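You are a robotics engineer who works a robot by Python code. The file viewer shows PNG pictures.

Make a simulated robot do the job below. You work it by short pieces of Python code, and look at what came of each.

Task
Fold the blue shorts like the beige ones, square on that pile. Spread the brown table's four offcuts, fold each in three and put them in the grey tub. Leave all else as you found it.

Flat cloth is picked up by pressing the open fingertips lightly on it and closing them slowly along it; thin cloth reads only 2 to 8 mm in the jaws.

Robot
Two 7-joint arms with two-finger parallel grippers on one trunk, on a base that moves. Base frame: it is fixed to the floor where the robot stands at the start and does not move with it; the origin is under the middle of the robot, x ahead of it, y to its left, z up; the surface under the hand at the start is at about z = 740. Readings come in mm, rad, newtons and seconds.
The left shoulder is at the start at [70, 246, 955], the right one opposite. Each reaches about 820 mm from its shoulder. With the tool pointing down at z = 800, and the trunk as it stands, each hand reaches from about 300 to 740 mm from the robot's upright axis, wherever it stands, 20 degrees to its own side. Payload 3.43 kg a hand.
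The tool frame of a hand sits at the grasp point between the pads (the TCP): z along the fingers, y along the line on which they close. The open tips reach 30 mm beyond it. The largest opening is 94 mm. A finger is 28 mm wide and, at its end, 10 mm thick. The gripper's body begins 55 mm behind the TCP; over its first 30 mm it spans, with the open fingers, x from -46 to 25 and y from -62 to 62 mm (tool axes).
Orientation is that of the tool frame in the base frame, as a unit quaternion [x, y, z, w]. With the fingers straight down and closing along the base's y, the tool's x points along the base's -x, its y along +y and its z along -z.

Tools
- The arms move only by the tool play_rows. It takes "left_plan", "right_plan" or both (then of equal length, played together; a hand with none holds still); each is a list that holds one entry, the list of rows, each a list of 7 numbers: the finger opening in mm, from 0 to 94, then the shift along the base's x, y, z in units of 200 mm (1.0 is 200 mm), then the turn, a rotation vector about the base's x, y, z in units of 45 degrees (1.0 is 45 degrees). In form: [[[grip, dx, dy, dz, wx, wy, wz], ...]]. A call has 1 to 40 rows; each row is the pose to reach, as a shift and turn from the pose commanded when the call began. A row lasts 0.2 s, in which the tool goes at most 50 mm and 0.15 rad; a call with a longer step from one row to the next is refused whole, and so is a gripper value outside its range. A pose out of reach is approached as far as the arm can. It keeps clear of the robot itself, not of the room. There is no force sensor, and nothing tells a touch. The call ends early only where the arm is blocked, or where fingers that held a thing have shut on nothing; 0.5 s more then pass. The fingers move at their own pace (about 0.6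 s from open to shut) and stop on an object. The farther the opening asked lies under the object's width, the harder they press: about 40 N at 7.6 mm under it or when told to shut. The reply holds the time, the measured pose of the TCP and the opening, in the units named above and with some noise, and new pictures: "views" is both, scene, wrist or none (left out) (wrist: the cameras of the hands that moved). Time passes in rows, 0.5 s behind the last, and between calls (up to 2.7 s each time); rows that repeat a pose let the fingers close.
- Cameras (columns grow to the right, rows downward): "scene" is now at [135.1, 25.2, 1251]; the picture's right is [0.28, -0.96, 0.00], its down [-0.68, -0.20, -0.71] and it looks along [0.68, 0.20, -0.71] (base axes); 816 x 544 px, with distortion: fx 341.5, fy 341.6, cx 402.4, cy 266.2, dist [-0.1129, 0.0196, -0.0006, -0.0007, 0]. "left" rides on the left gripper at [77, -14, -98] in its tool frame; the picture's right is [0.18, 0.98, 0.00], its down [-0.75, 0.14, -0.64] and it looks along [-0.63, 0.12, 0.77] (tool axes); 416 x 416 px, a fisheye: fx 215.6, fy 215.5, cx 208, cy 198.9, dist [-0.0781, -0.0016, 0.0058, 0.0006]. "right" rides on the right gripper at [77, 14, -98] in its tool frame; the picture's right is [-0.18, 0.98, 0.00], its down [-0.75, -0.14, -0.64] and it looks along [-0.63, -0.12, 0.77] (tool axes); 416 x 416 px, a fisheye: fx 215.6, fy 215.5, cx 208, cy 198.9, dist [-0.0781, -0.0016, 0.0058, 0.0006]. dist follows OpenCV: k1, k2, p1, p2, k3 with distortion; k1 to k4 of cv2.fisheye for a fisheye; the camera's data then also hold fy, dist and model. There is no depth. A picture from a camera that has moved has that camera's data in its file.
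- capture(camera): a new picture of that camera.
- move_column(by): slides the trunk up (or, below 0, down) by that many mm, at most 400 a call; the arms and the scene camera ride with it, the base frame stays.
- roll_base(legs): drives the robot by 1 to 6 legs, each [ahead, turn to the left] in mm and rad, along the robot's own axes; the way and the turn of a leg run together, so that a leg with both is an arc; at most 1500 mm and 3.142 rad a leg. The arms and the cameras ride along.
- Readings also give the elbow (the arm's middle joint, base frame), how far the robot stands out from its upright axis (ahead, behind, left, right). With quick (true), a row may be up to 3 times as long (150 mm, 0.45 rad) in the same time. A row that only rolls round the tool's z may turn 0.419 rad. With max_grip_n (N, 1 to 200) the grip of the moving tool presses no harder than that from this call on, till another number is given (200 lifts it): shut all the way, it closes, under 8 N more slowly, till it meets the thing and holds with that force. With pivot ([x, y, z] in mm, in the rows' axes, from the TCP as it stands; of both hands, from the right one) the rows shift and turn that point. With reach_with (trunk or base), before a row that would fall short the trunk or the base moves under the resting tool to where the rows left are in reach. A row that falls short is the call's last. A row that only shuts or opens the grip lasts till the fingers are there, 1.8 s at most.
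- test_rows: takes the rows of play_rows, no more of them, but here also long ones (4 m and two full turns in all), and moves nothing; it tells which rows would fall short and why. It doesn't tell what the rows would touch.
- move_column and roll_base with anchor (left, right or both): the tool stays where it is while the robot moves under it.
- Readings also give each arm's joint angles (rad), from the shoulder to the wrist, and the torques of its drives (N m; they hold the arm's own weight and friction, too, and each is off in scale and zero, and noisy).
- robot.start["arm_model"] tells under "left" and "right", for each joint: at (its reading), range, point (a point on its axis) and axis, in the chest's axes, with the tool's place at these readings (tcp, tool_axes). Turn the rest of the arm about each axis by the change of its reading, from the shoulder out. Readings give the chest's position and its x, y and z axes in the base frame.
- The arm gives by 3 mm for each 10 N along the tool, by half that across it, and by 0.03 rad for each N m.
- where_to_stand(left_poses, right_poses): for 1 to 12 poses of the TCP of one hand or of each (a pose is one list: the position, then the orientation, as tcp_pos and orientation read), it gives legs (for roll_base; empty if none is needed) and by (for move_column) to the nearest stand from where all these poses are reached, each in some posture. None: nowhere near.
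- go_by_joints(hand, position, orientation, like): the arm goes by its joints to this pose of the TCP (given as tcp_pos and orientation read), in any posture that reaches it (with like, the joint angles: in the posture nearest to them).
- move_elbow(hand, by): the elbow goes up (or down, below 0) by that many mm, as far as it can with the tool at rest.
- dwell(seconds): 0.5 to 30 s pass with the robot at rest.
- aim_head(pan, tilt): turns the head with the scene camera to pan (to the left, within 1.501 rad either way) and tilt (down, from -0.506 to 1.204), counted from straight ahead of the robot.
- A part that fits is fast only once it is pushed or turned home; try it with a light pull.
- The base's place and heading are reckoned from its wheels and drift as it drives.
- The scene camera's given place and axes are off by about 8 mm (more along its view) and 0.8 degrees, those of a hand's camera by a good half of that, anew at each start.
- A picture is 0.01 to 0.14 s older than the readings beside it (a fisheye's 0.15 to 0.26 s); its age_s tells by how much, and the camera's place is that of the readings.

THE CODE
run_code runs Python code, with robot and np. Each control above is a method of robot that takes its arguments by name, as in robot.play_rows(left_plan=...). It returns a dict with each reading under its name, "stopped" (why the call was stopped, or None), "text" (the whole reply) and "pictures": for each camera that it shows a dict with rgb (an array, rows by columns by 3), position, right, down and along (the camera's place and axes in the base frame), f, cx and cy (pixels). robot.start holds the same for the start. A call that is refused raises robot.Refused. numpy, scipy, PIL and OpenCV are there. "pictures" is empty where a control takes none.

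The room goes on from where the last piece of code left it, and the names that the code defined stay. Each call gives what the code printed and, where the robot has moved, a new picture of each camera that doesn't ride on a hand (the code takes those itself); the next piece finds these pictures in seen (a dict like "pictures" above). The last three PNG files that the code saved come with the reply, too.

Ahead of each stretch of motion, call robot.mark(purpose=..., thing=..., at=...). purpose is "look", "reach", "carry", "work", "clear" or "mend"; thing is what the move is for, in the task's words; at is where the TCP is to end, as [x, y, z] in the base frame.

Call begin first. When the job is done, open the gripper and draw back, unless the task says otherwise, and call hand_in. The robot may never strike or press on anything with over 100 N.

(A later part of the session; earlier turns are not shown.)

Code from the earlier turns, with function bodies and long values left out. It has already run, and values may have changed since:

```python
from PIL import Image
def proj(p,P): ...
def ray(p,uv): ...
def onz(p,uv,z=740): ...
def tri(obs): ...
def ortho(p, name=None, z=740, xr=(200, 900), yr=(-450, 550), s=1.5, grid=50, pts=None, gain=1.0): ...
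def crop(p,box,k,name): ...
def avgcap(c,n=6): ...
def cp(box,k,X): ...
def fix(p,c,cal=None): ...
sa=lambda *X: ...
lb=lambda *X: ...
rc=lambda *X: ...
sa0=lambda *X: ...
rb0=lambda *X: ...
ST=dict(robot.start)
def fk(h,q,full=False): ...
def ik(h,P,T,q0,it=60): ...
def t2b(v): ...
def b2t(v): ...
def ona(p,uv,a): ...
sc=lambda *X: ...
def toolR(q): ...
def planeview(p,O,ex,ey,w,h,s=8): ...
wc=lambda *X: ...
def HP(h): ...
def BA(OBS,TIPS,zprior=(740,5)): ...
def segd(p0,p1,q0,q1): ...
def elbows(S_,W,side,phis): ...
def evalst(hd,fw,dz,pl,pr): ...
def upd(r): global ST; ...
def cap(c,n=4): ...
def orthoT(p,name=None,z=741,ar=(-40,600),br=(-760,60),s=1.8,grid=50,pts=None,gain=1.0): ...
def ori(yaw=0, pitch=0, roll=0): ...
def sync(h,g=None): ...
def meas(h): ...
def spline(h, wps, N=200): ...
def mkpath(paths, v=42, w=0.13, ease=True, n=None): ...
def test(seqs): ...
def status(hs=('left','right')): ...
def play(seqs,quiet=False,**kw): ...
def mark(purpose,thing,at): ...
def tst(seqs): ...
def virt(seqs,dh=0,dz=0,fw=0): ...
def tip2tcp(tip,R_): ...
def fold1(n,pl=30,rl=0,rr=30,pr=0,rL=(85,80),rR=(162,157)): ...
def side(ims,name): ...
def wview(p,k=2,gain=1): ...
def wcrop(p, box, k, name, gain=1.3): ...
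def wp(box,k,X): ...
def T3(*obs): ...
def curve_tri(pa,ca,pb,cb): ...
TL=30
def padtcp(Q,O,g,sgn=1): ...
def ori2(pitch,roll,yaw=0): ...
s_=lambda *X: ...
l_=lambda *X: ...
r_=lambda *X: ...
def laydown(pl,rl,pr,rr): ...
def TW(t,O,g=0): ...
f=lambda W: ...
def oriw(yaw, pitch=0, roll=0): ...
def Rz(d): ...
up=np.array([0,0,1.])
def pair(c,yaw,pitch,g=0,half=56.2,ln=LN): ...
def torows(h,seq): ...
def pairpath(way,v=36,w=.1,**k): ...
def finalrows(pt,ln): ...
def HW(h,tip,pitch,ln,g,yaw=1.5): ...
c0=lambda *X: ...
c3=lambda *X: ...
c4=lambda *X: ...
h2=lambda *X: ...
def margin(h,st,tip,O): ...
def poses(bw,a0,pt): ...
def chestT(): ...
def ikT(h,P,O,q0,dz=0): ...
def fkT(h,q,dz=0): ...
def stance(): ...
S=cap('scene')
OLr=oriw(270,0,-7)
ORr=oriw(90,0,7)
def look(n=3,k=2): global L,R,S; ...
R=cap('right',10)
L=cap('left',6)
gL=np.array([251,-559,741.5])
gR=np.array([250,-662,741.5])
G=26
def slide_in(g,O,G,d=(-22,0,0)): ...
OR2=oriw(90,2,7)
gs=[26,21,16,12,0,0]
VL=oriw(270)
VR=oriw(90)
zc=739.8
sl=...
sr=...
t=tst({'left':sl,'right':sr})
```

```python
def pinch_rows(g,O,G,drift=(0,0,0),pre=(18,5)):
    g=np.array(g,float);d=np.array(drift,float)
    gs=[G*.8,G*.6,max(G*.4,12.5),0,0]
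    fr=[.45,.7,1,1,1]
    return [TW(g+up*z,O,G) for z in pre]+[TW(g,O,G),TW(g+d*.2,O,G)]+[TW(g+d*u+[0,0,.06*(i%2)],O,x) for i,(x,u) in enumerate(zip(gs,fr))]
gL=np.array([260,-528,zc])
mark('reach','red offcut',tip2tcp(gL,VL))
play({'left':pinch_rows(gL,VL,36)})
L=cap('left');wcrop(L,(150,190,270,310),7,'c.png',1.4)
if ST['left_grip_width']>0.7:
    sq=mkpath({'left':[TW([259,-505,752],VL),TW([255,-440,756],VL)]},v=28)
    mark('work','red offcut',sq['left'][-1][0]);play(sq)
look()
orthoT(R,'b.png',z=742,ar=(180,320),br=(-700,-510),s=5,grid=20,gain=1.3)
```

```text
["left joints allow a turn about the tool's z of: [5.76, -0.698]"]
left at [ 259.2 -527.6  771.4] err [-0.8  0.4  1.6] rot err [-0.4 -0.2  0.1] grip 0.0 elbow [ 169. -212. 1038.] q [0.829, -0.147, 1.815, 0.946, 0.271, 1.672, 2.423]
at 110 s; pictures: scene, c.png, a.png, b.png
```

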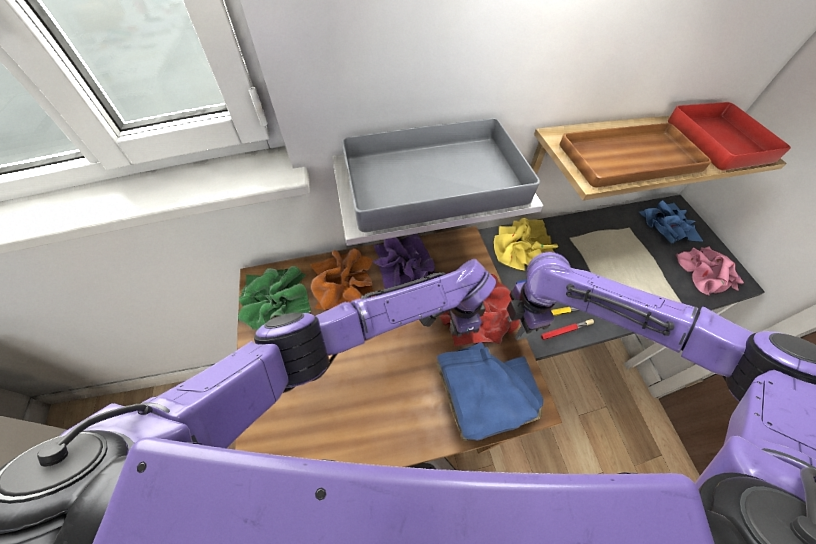

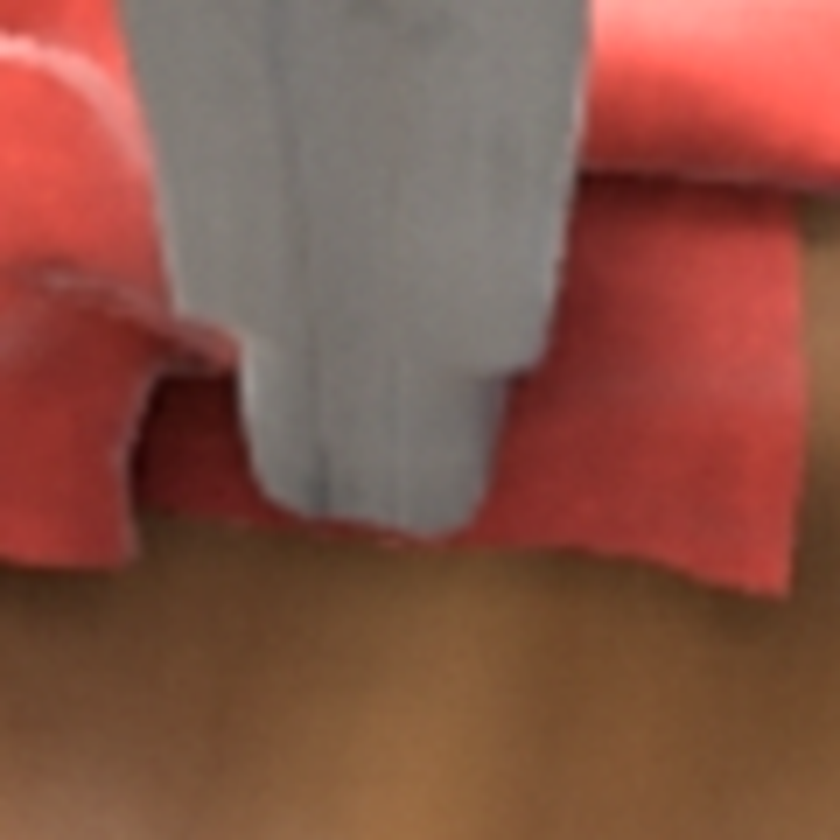

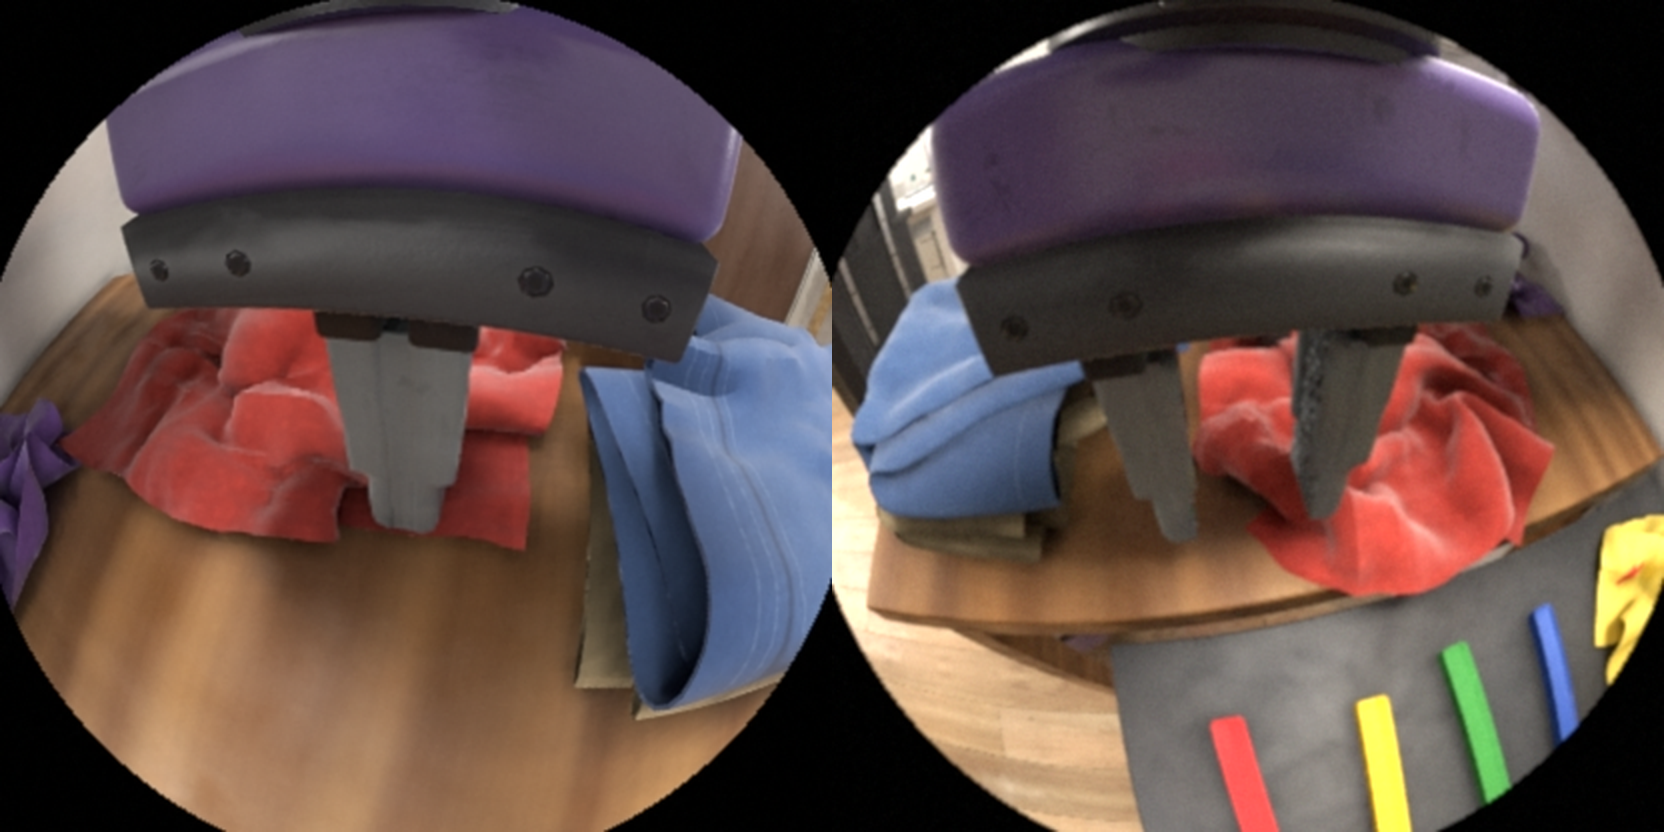

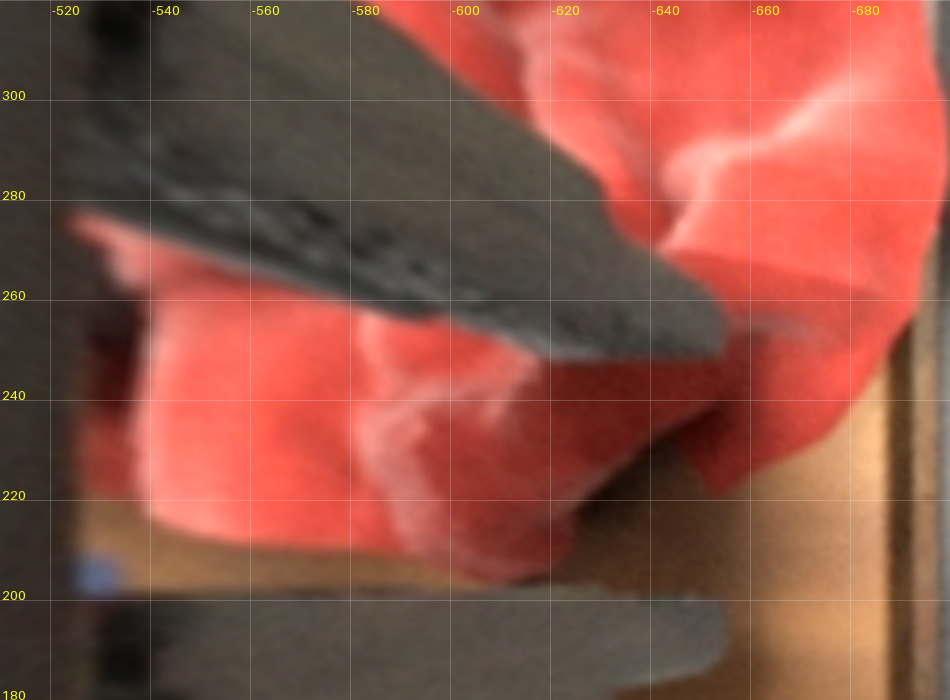

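```python
gL=np.array([246,-528,737.8])
rows=[TW([259,-528,752],VL,0),TW([253,-528,758],VL,32),TW([246,-528,754],VL,32),TW([246,-528,744],VL,32),TW(gL,VL,32)]
mark('mend','red offcut',tip2tcp(gL,VL))
play({'left':rows}); print(ST['left_joint torques'])
L1=cap('left')
play({'left':[TW(gL+[0,0,.05*i],VL,g) for i,g in enumerate([27,22,17])]})
L=cap('left')
side([wcrop(L1,(130,180,290,310),5,None,1.4),wcrop(L,(130,180,290,310),5,None,1.4)],'b.png')
```

```text
["left joints allow a turn about the tool's z of: [5.76, -0.698]"]
left at [ 244.3 -527.7  771.3] err [-1.7  0.3  3.5] rot err [-0.1 -0.6  0.1] grip 31.8 elbow [ 167. -209. 1035.] q [0.817, -0.138, 1.791, 0.993, 0.255, 1.689, 2.459]
[11.61, -5.17, 3.27, 4.06, 0.03, -0.04, 0.01]
["left joints allow a turn about the tool's z of: [5.76, -0.698]"]
left at [ 245.1 -527.8  771.3] err [-0.9  0.2  3.4] rot err [-0.4 -0.4 -0.1] grip 16.6 elbow [ 168. -208. 1034.] q [0.815, -0.133, 1.794, 1.0, 0.257, 1.686, 2.459]
at 113 s; pictures: scene, b.png
```

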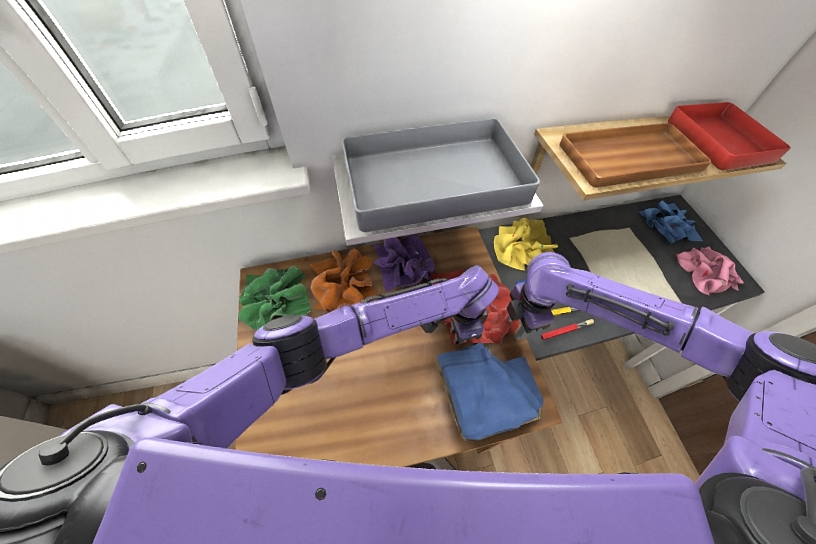

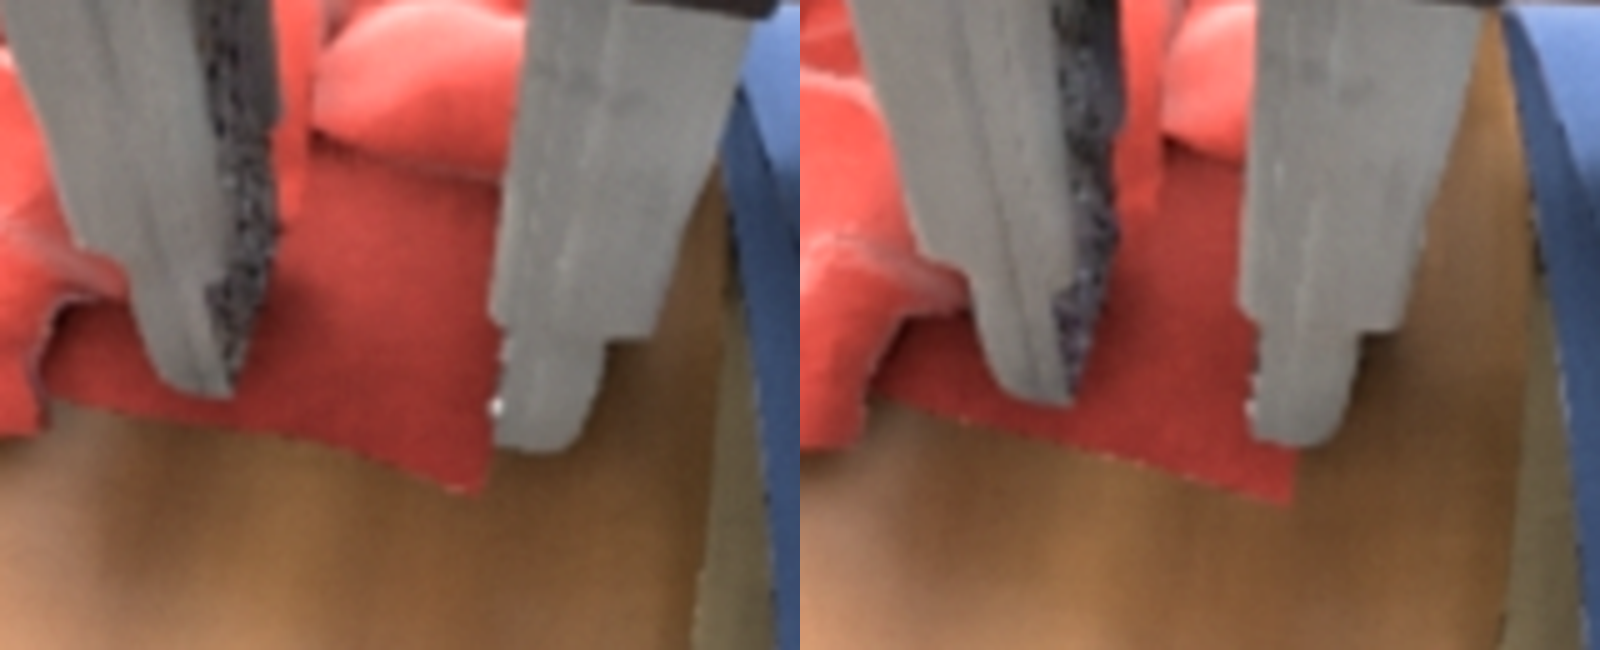

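```python
L=cap('left',6)
wcrop(L,(150,190,270,300),10,'b.png',1.6)
print(L['age_s'])
```

```text
0.229
at 113 s; pictures: b.png
```

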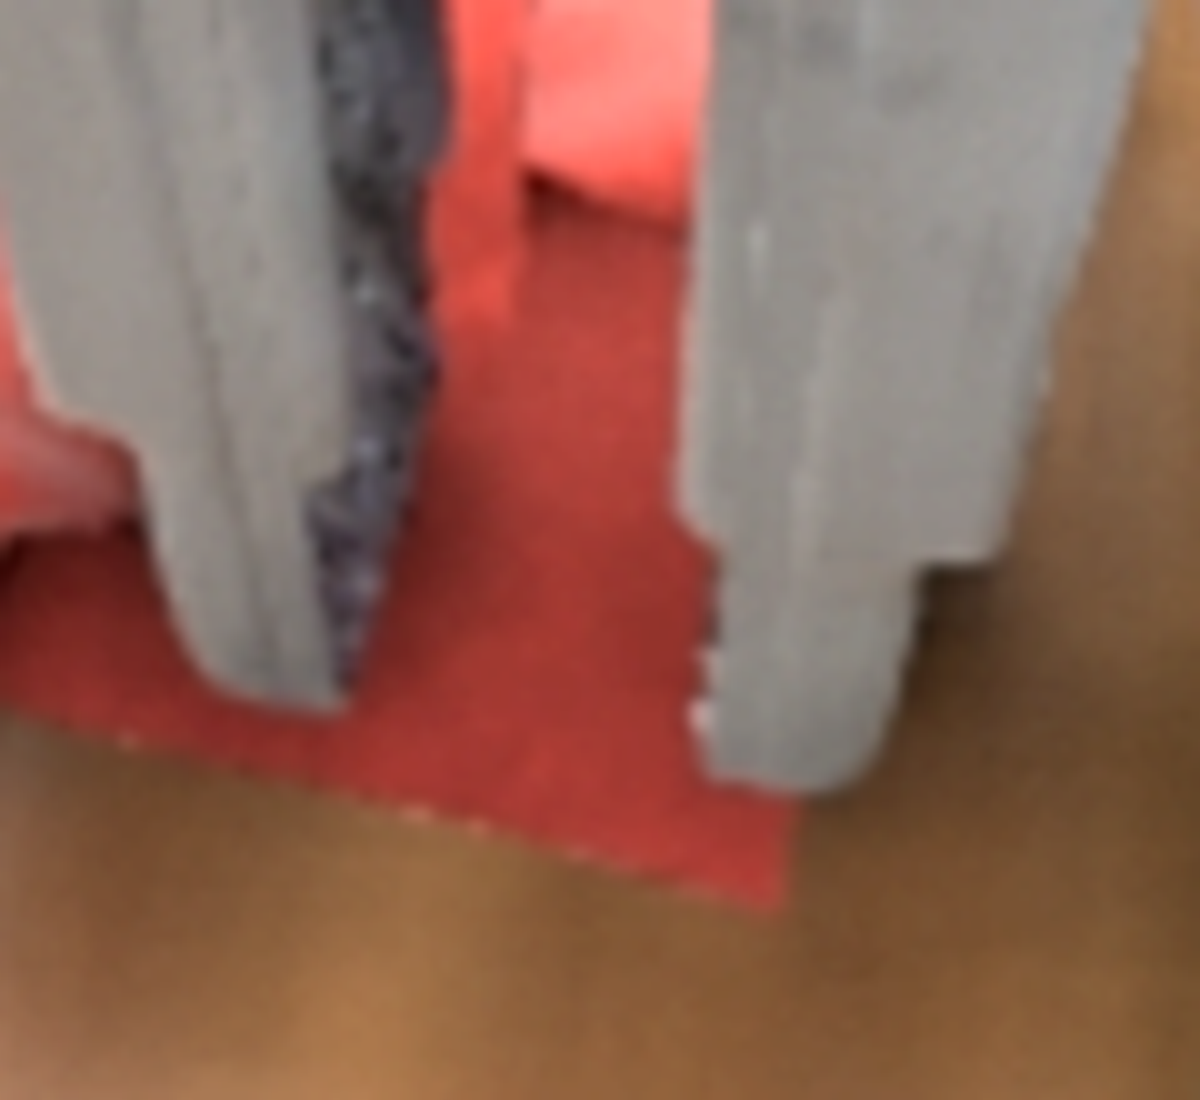

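```python
play({'left':[TW(gL+[0,0,.05*i],VL,g) for i,g in enumerate([12.5,0,0])]})
L=cap('left',4)
wcrop(L,(150,190,270,300),10,'b.png',1.6)
```

```text
["left joints allow a turn about the tool's z of: [5.76, -0.698]"]
left at [ 244.9 -528.   771.4] err [-1.1  0.   3.5] rot err [-0.4 -0.2 -0.1] grip 1.9 elbow [ 168. -208. 1035.] q [0.817, -0.134, 1.796, 0.998, 0.258, 1.686, 2.457]
at 118 s; pictures: scene, b.png
```

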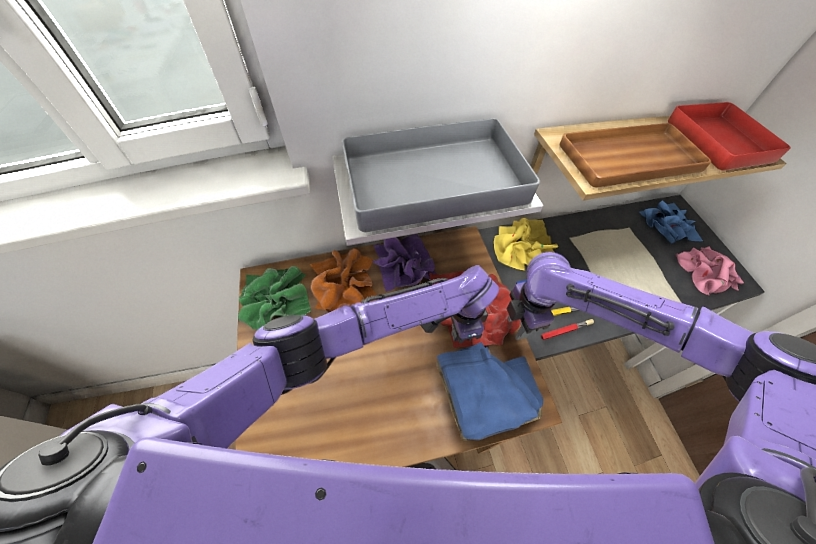

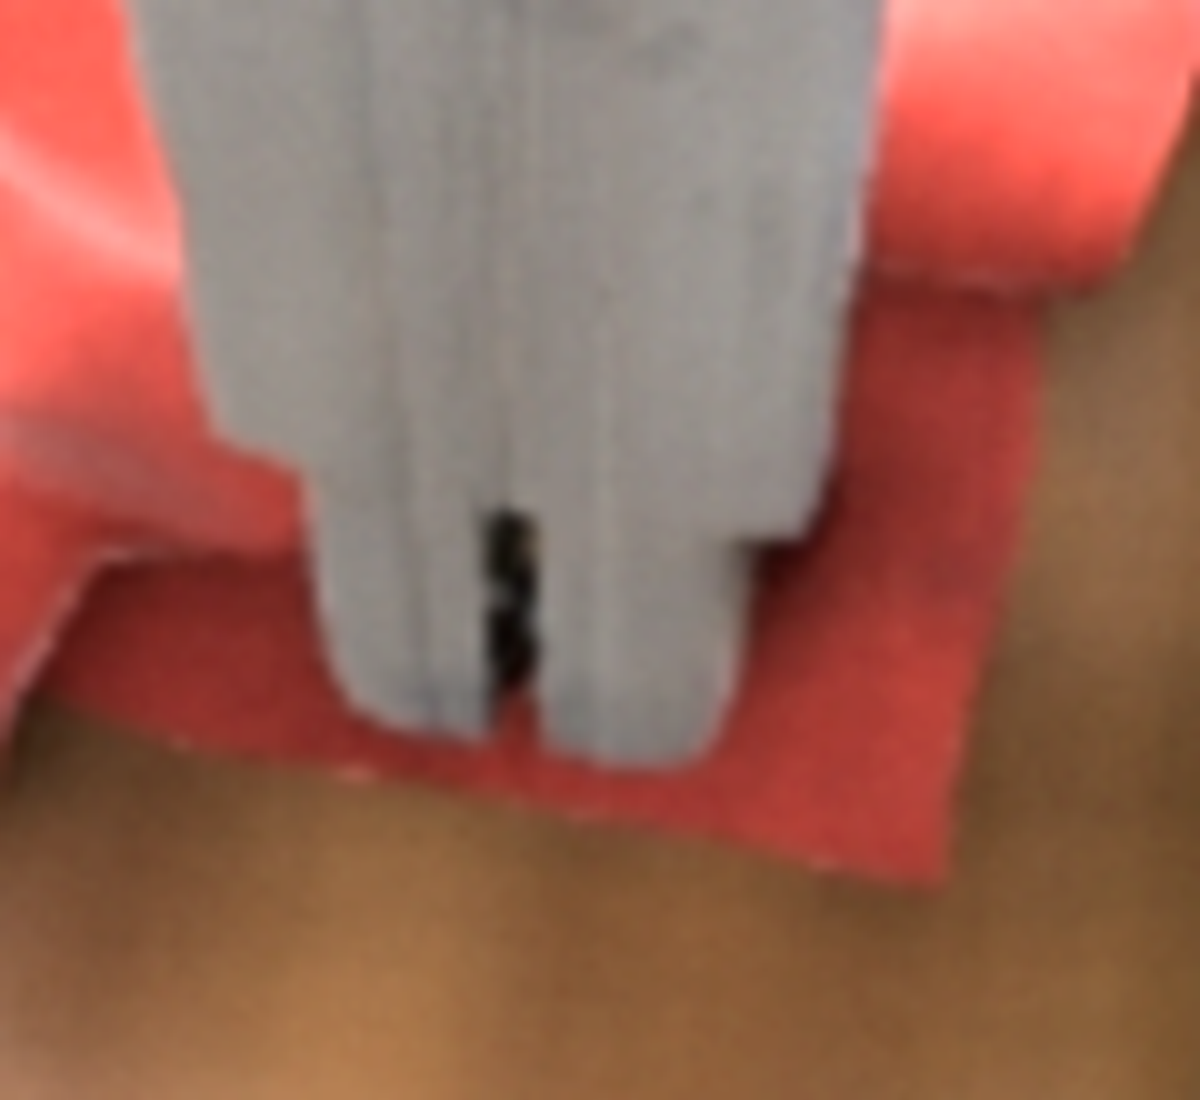

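```python
mark('work','red offcut',tip2tcp([246,-515,765],VL))
play({'left':[TW([246,-527,748],VL,0),TW([246,-518,764],VL,0)]})
L=cap('left',4)
wcrop(L,(110,170,310,330),6,'b.png',1.5)
```

```text
["left joints allow a turn about the tool's z of: [5.76, -0.873]"]
left at [ 244.5 -516.9  794.9] err [-1.5  1.1  0.9] rot err [-0.1 -0.1  0.1] grip 0.0 elbow [ 181. -191. 1038.] q [0.846, -0.061, 1.784, 1.14, 0.264, 1.772, 2.468]
at 120 s; pictures: scene, b.png
```

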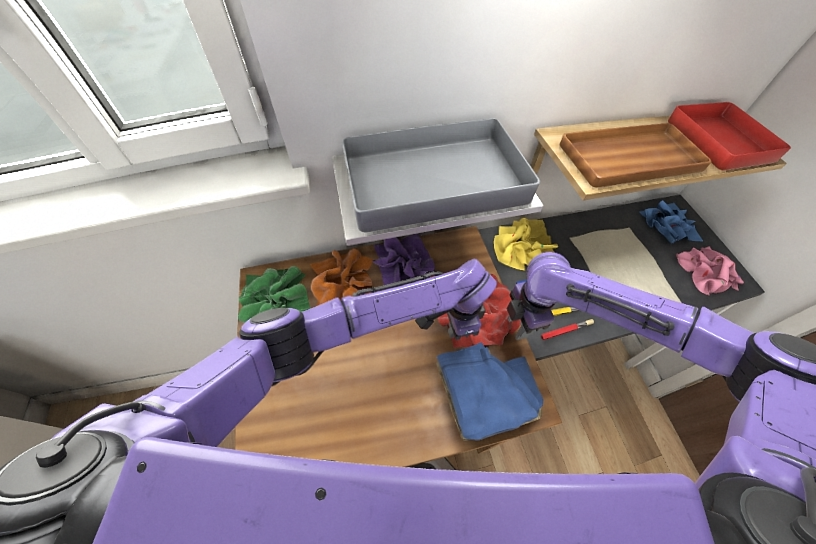

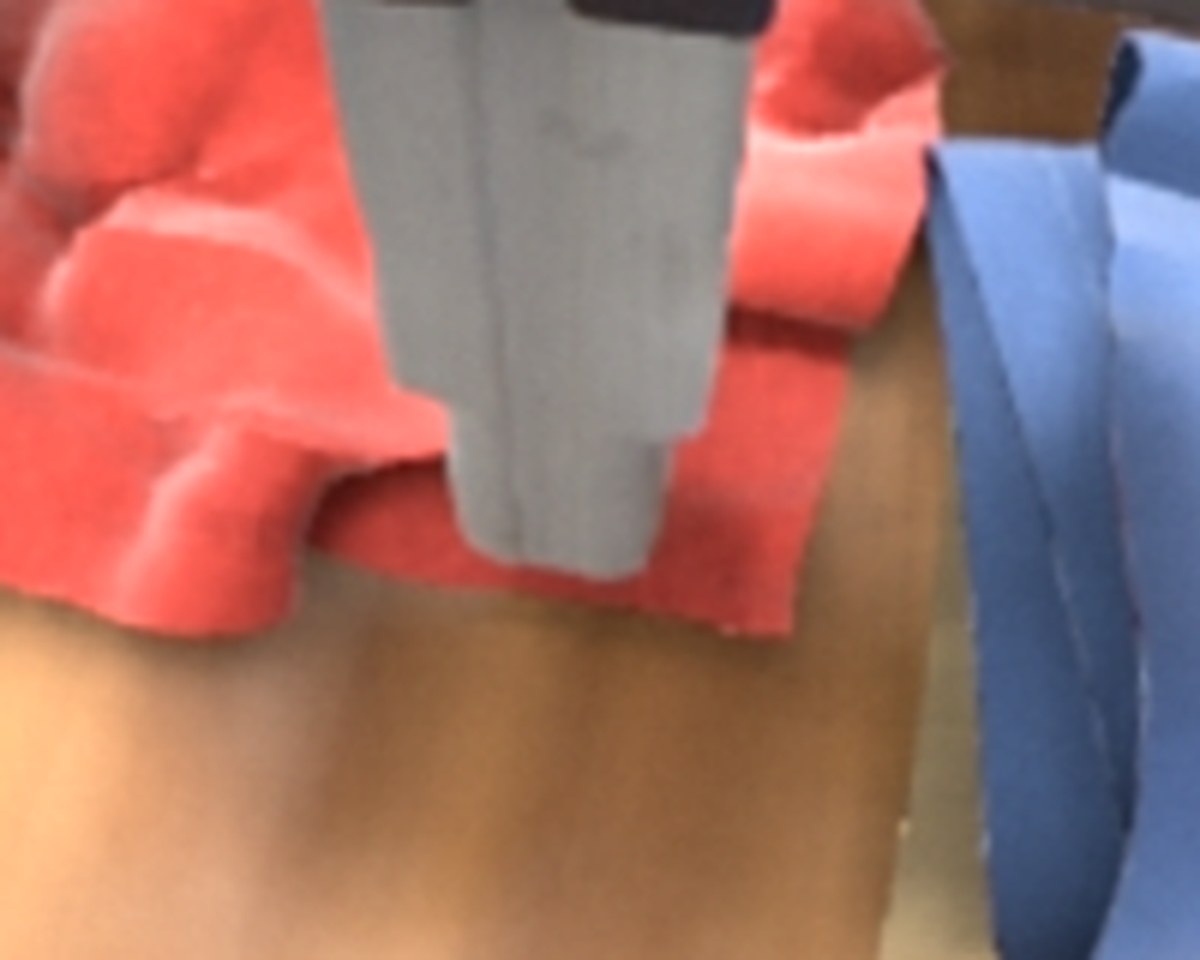

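```python
status()
look()
```

```text
left at [ 244.5 -516.9  794.9] err [-1.5  1.1  0.9] rot err [-0.1 -0.1  0.1] grip 0.0 elbow [ 181. -191. 1038.] q [0.846, -0.061, 1.784, 1.14, 0.264, 1.772, 2.468]
right at [ 220.5 -661.   806. ] err [-1.5  1.   1. ] rot err [-0.2 -0.2  0.1] grip 35.9 elbow [ -51. -810. 1126.] q [1.059, 0.925, 1.55, 1.73, -1.557, -1.428, -0.569]
at 120 s; pictures: a.png
```

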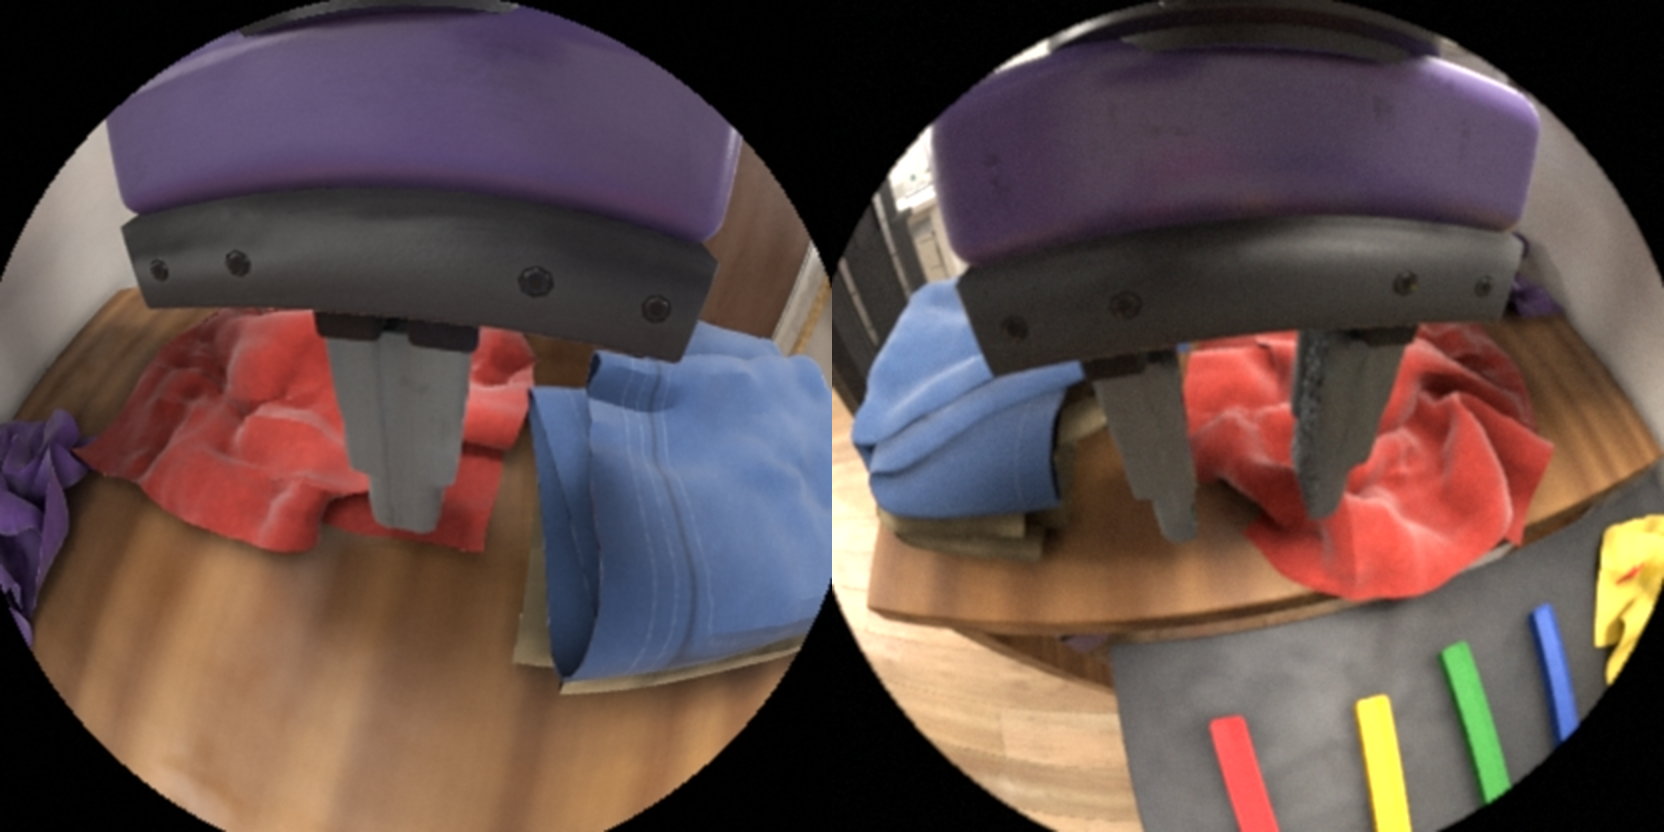

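```python
im=Image.fromarray(S['rgb']).resize((1632,1088),Image.LANCZOS); im.save('s.png')
wcrop(L,(20,130,300,310),5,'b.png')
wcrop(R,(150,140,390,320),5,'c.png',1.1)
stance()
```

```text
at 120 s; pictures: s.png, b.png, c.png
```

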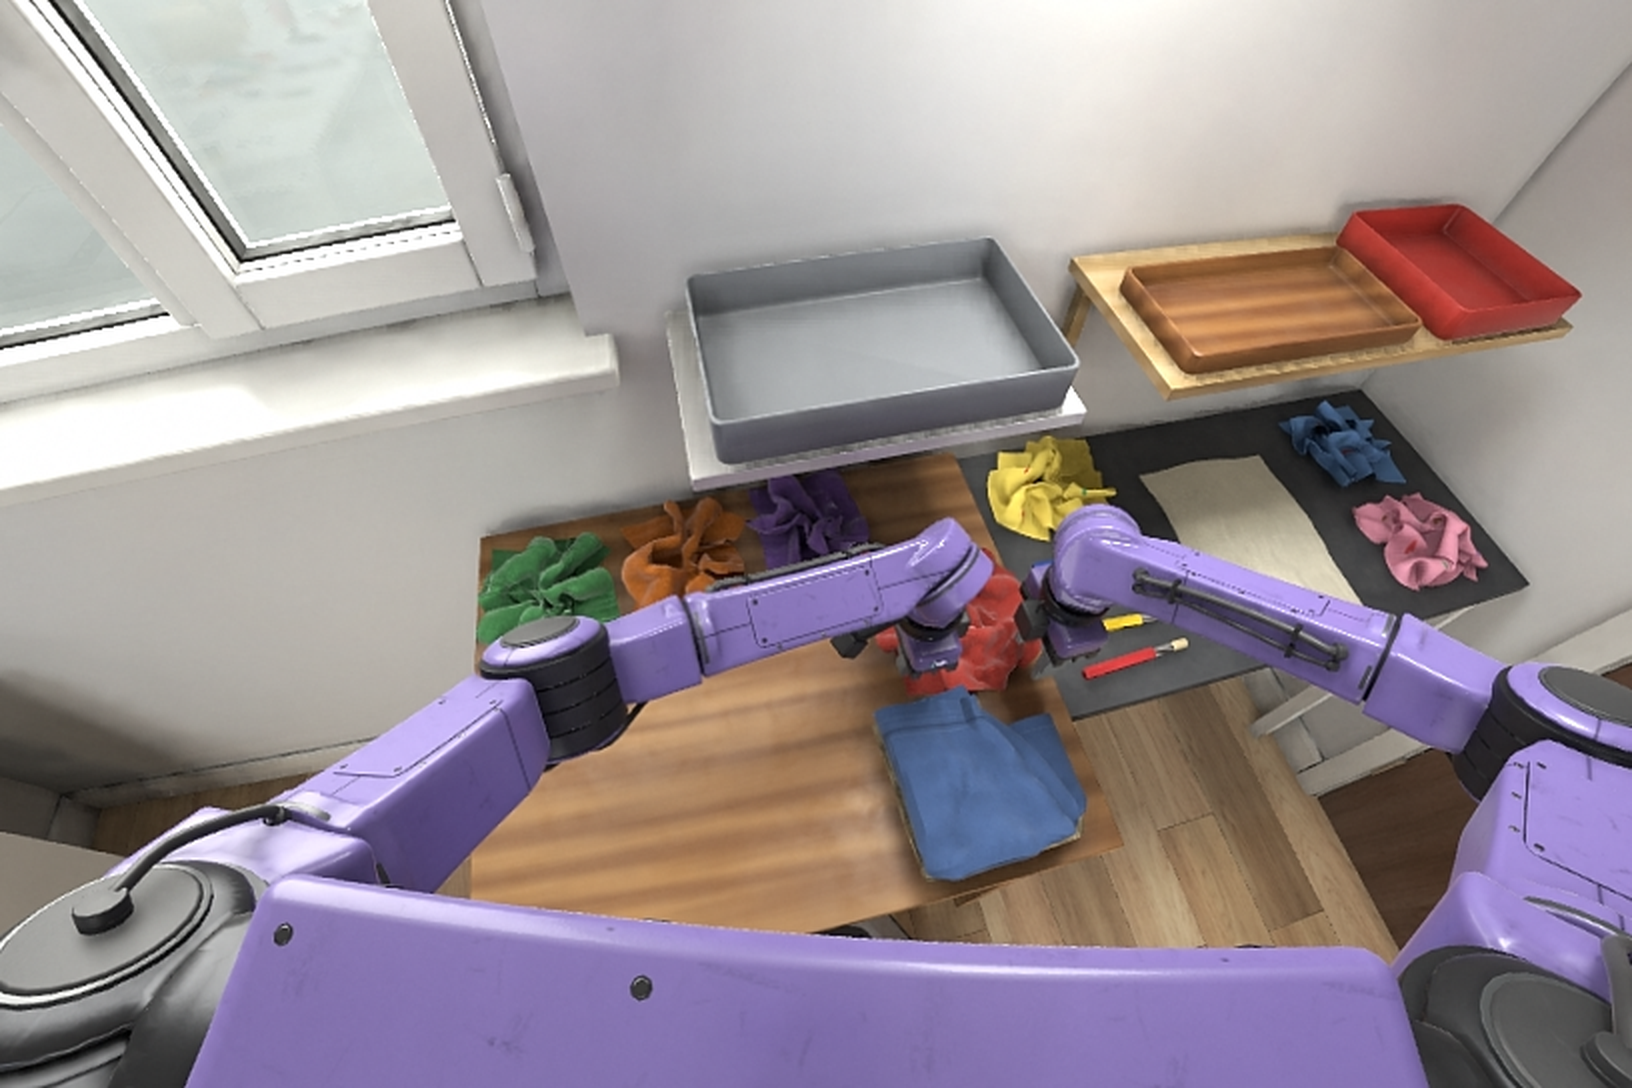

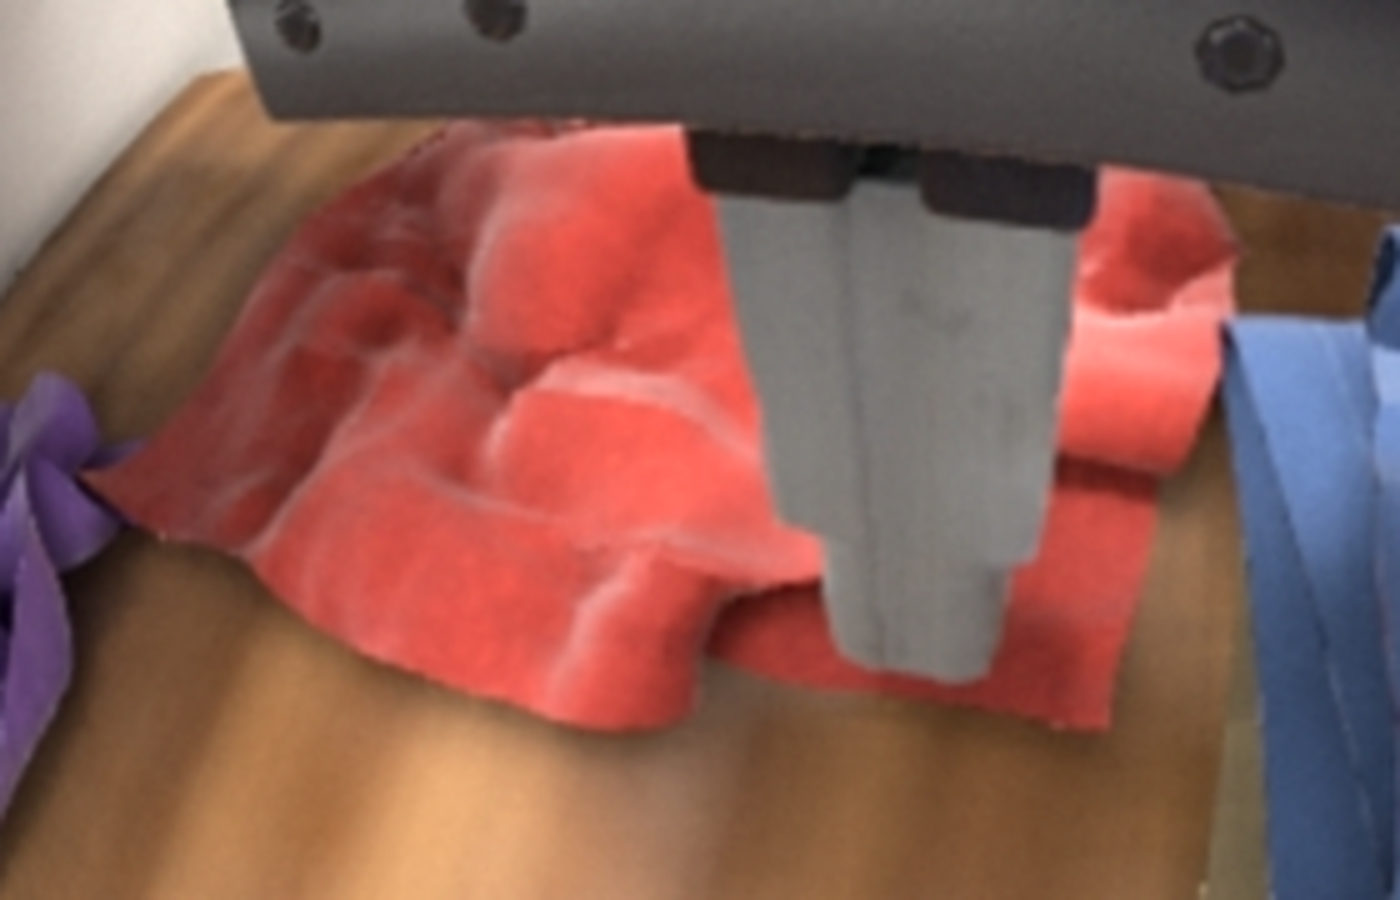

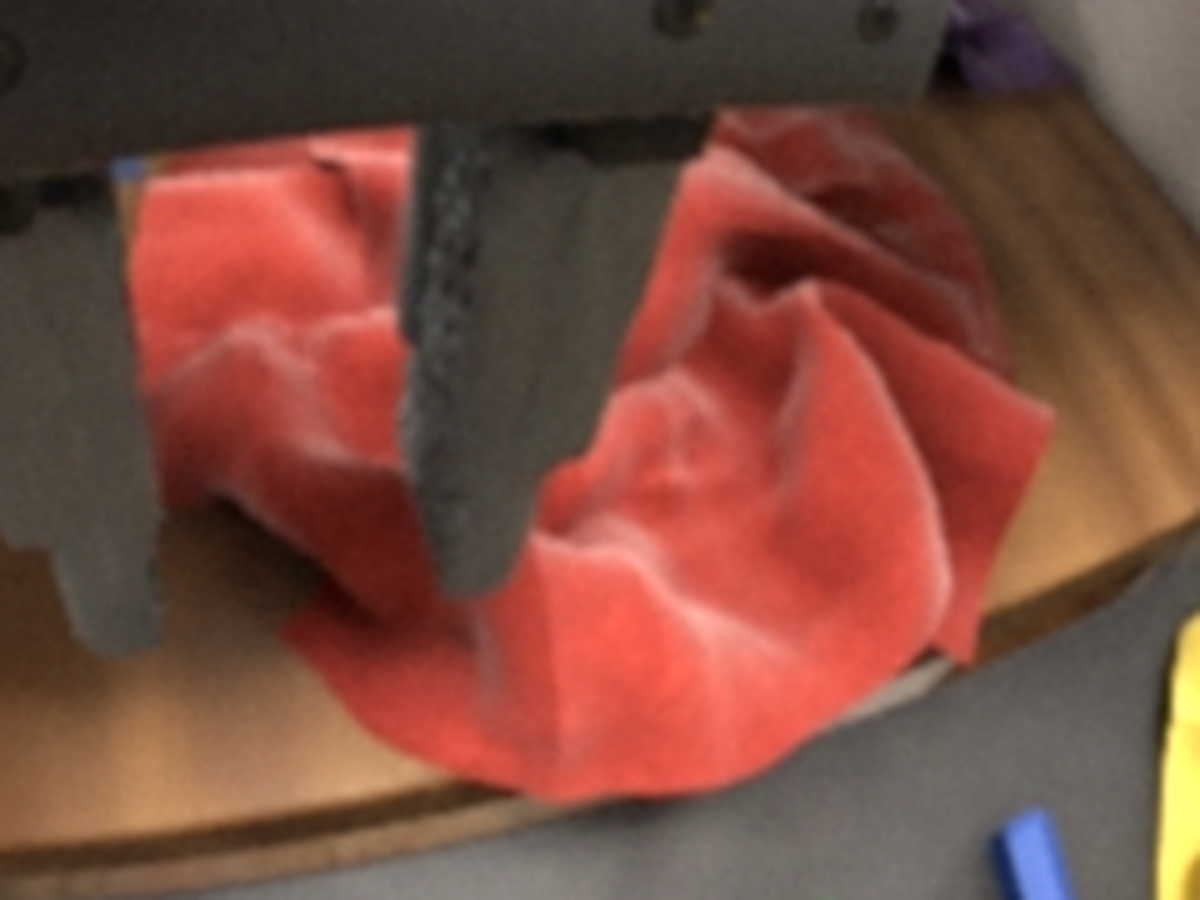

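```python
i1=orthoT(L,None,z=742,ar=(190,340),br=(-610,-470),s=5,grid=20,gain=1.3)
i2=orthoT(R,None,z=742,ar=(190,340),br=(-720,-580),s=5,grid=20,gain=1.2)
side([i1,i2],'a.png')
crop(S,(420,260,560,370),9,'b.png')
print(b2t(L['position']),b2t(R['position']),TL)
```

```text
[ 228.50790135 -443.31544655  886.19200792] [ 205.40334791 -734.71170235  903.76851813] 30
at 120 s; pictures: a.png, b.png
```

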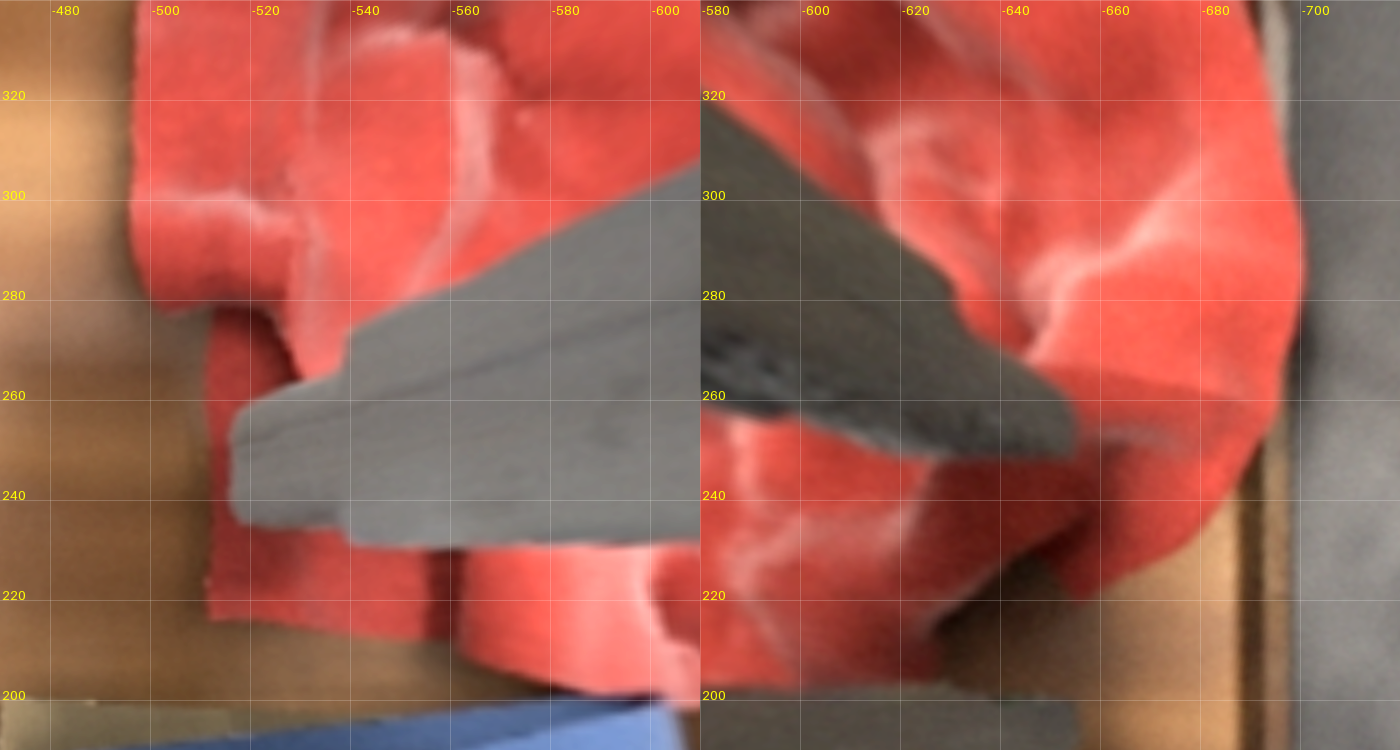

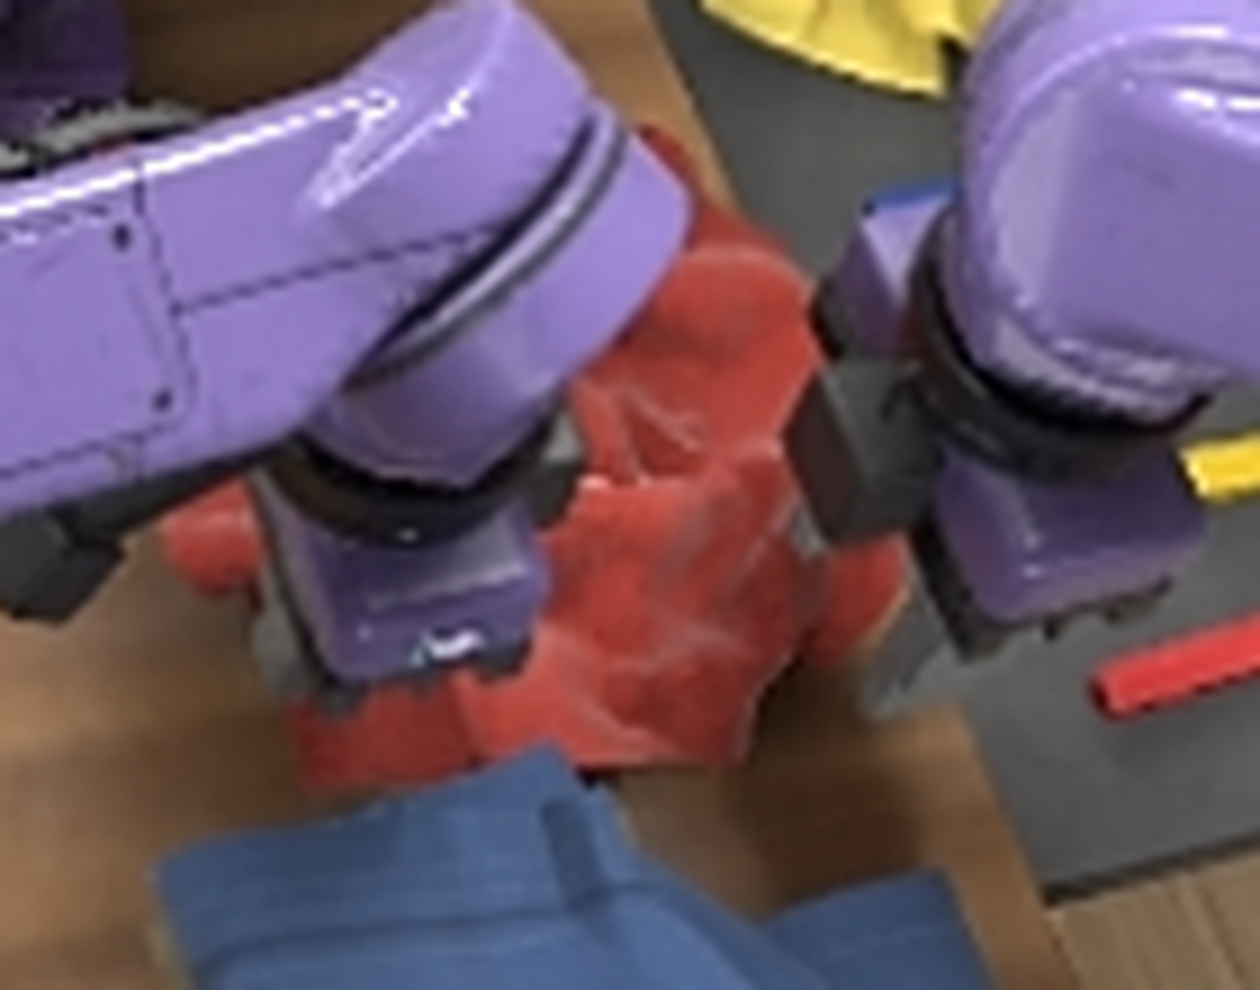

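```python
def slowpinch(c,O,G,drift=(0,0,0),step=6.0):
    # c: tip centre at contact; closes slowly, the centre drifting by drift in all
    c=np.array(c,float);d=np.array(drift,float)
    n=max(2,int(round((G-12.5)/step)))
    gs=list(np.linspace(G,12.5,n+1)[1:])+[0,0]
    return [TW(c+d*(1-g/G)+[0,0,.06*(i%2)],O,g) for i,g in enumerate(gs)]
OL=oriw(270,1.0);OR=oriw(90,1.0)
cl=np.array([264,-518,739.9]);cr=np.array([263,-668,739.9])
mark('reach','red offcut',cl+up*30)
s=mkpath({'left':[TW(cl+[-6,0,36],OL,56),TW(cl+up*22,OL,70),TW(cl+up*6,OL,70)],
          'right':[TW(cr+[-14,0,44],OR,52),TW(cr+up*26,OR,58),TW(cr+up*6,OR,58)]},v=20)
s['left']+=[TW(cl,OL,70)];s['right']+=[TW(cr,OR,58)]
print(len(s['left']),tst(s))
play(s);look()
```

```text
6 every row is in reach
["left joints allow a turn about the tool's z of: [5.76, -0.698]", "right joints allow a turn about the tool's z of: [3.665, -2.269]"]
left at [ 262.  -517.4  771.5] err [-1.5  0.6  1.6] rot err [0.  0.1 0.1] grip 69.9 elbow [ 174. -202. 1037.] q [0.831, -0.106, 1.798, 0.997, 0.271, 1.679, 2.436]
right at [ 260.9 -666.9  772. ] err [-1.5  1.1  2.1] rot err [0.1 0.  0.1] grip 59.2 elbow [ -22. -785. 1104.] q [1.009, 0.777, 1.587, 1.477, -1.578, -1.358, -0.7]
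at 122 s; pictures: scene, a.png
```

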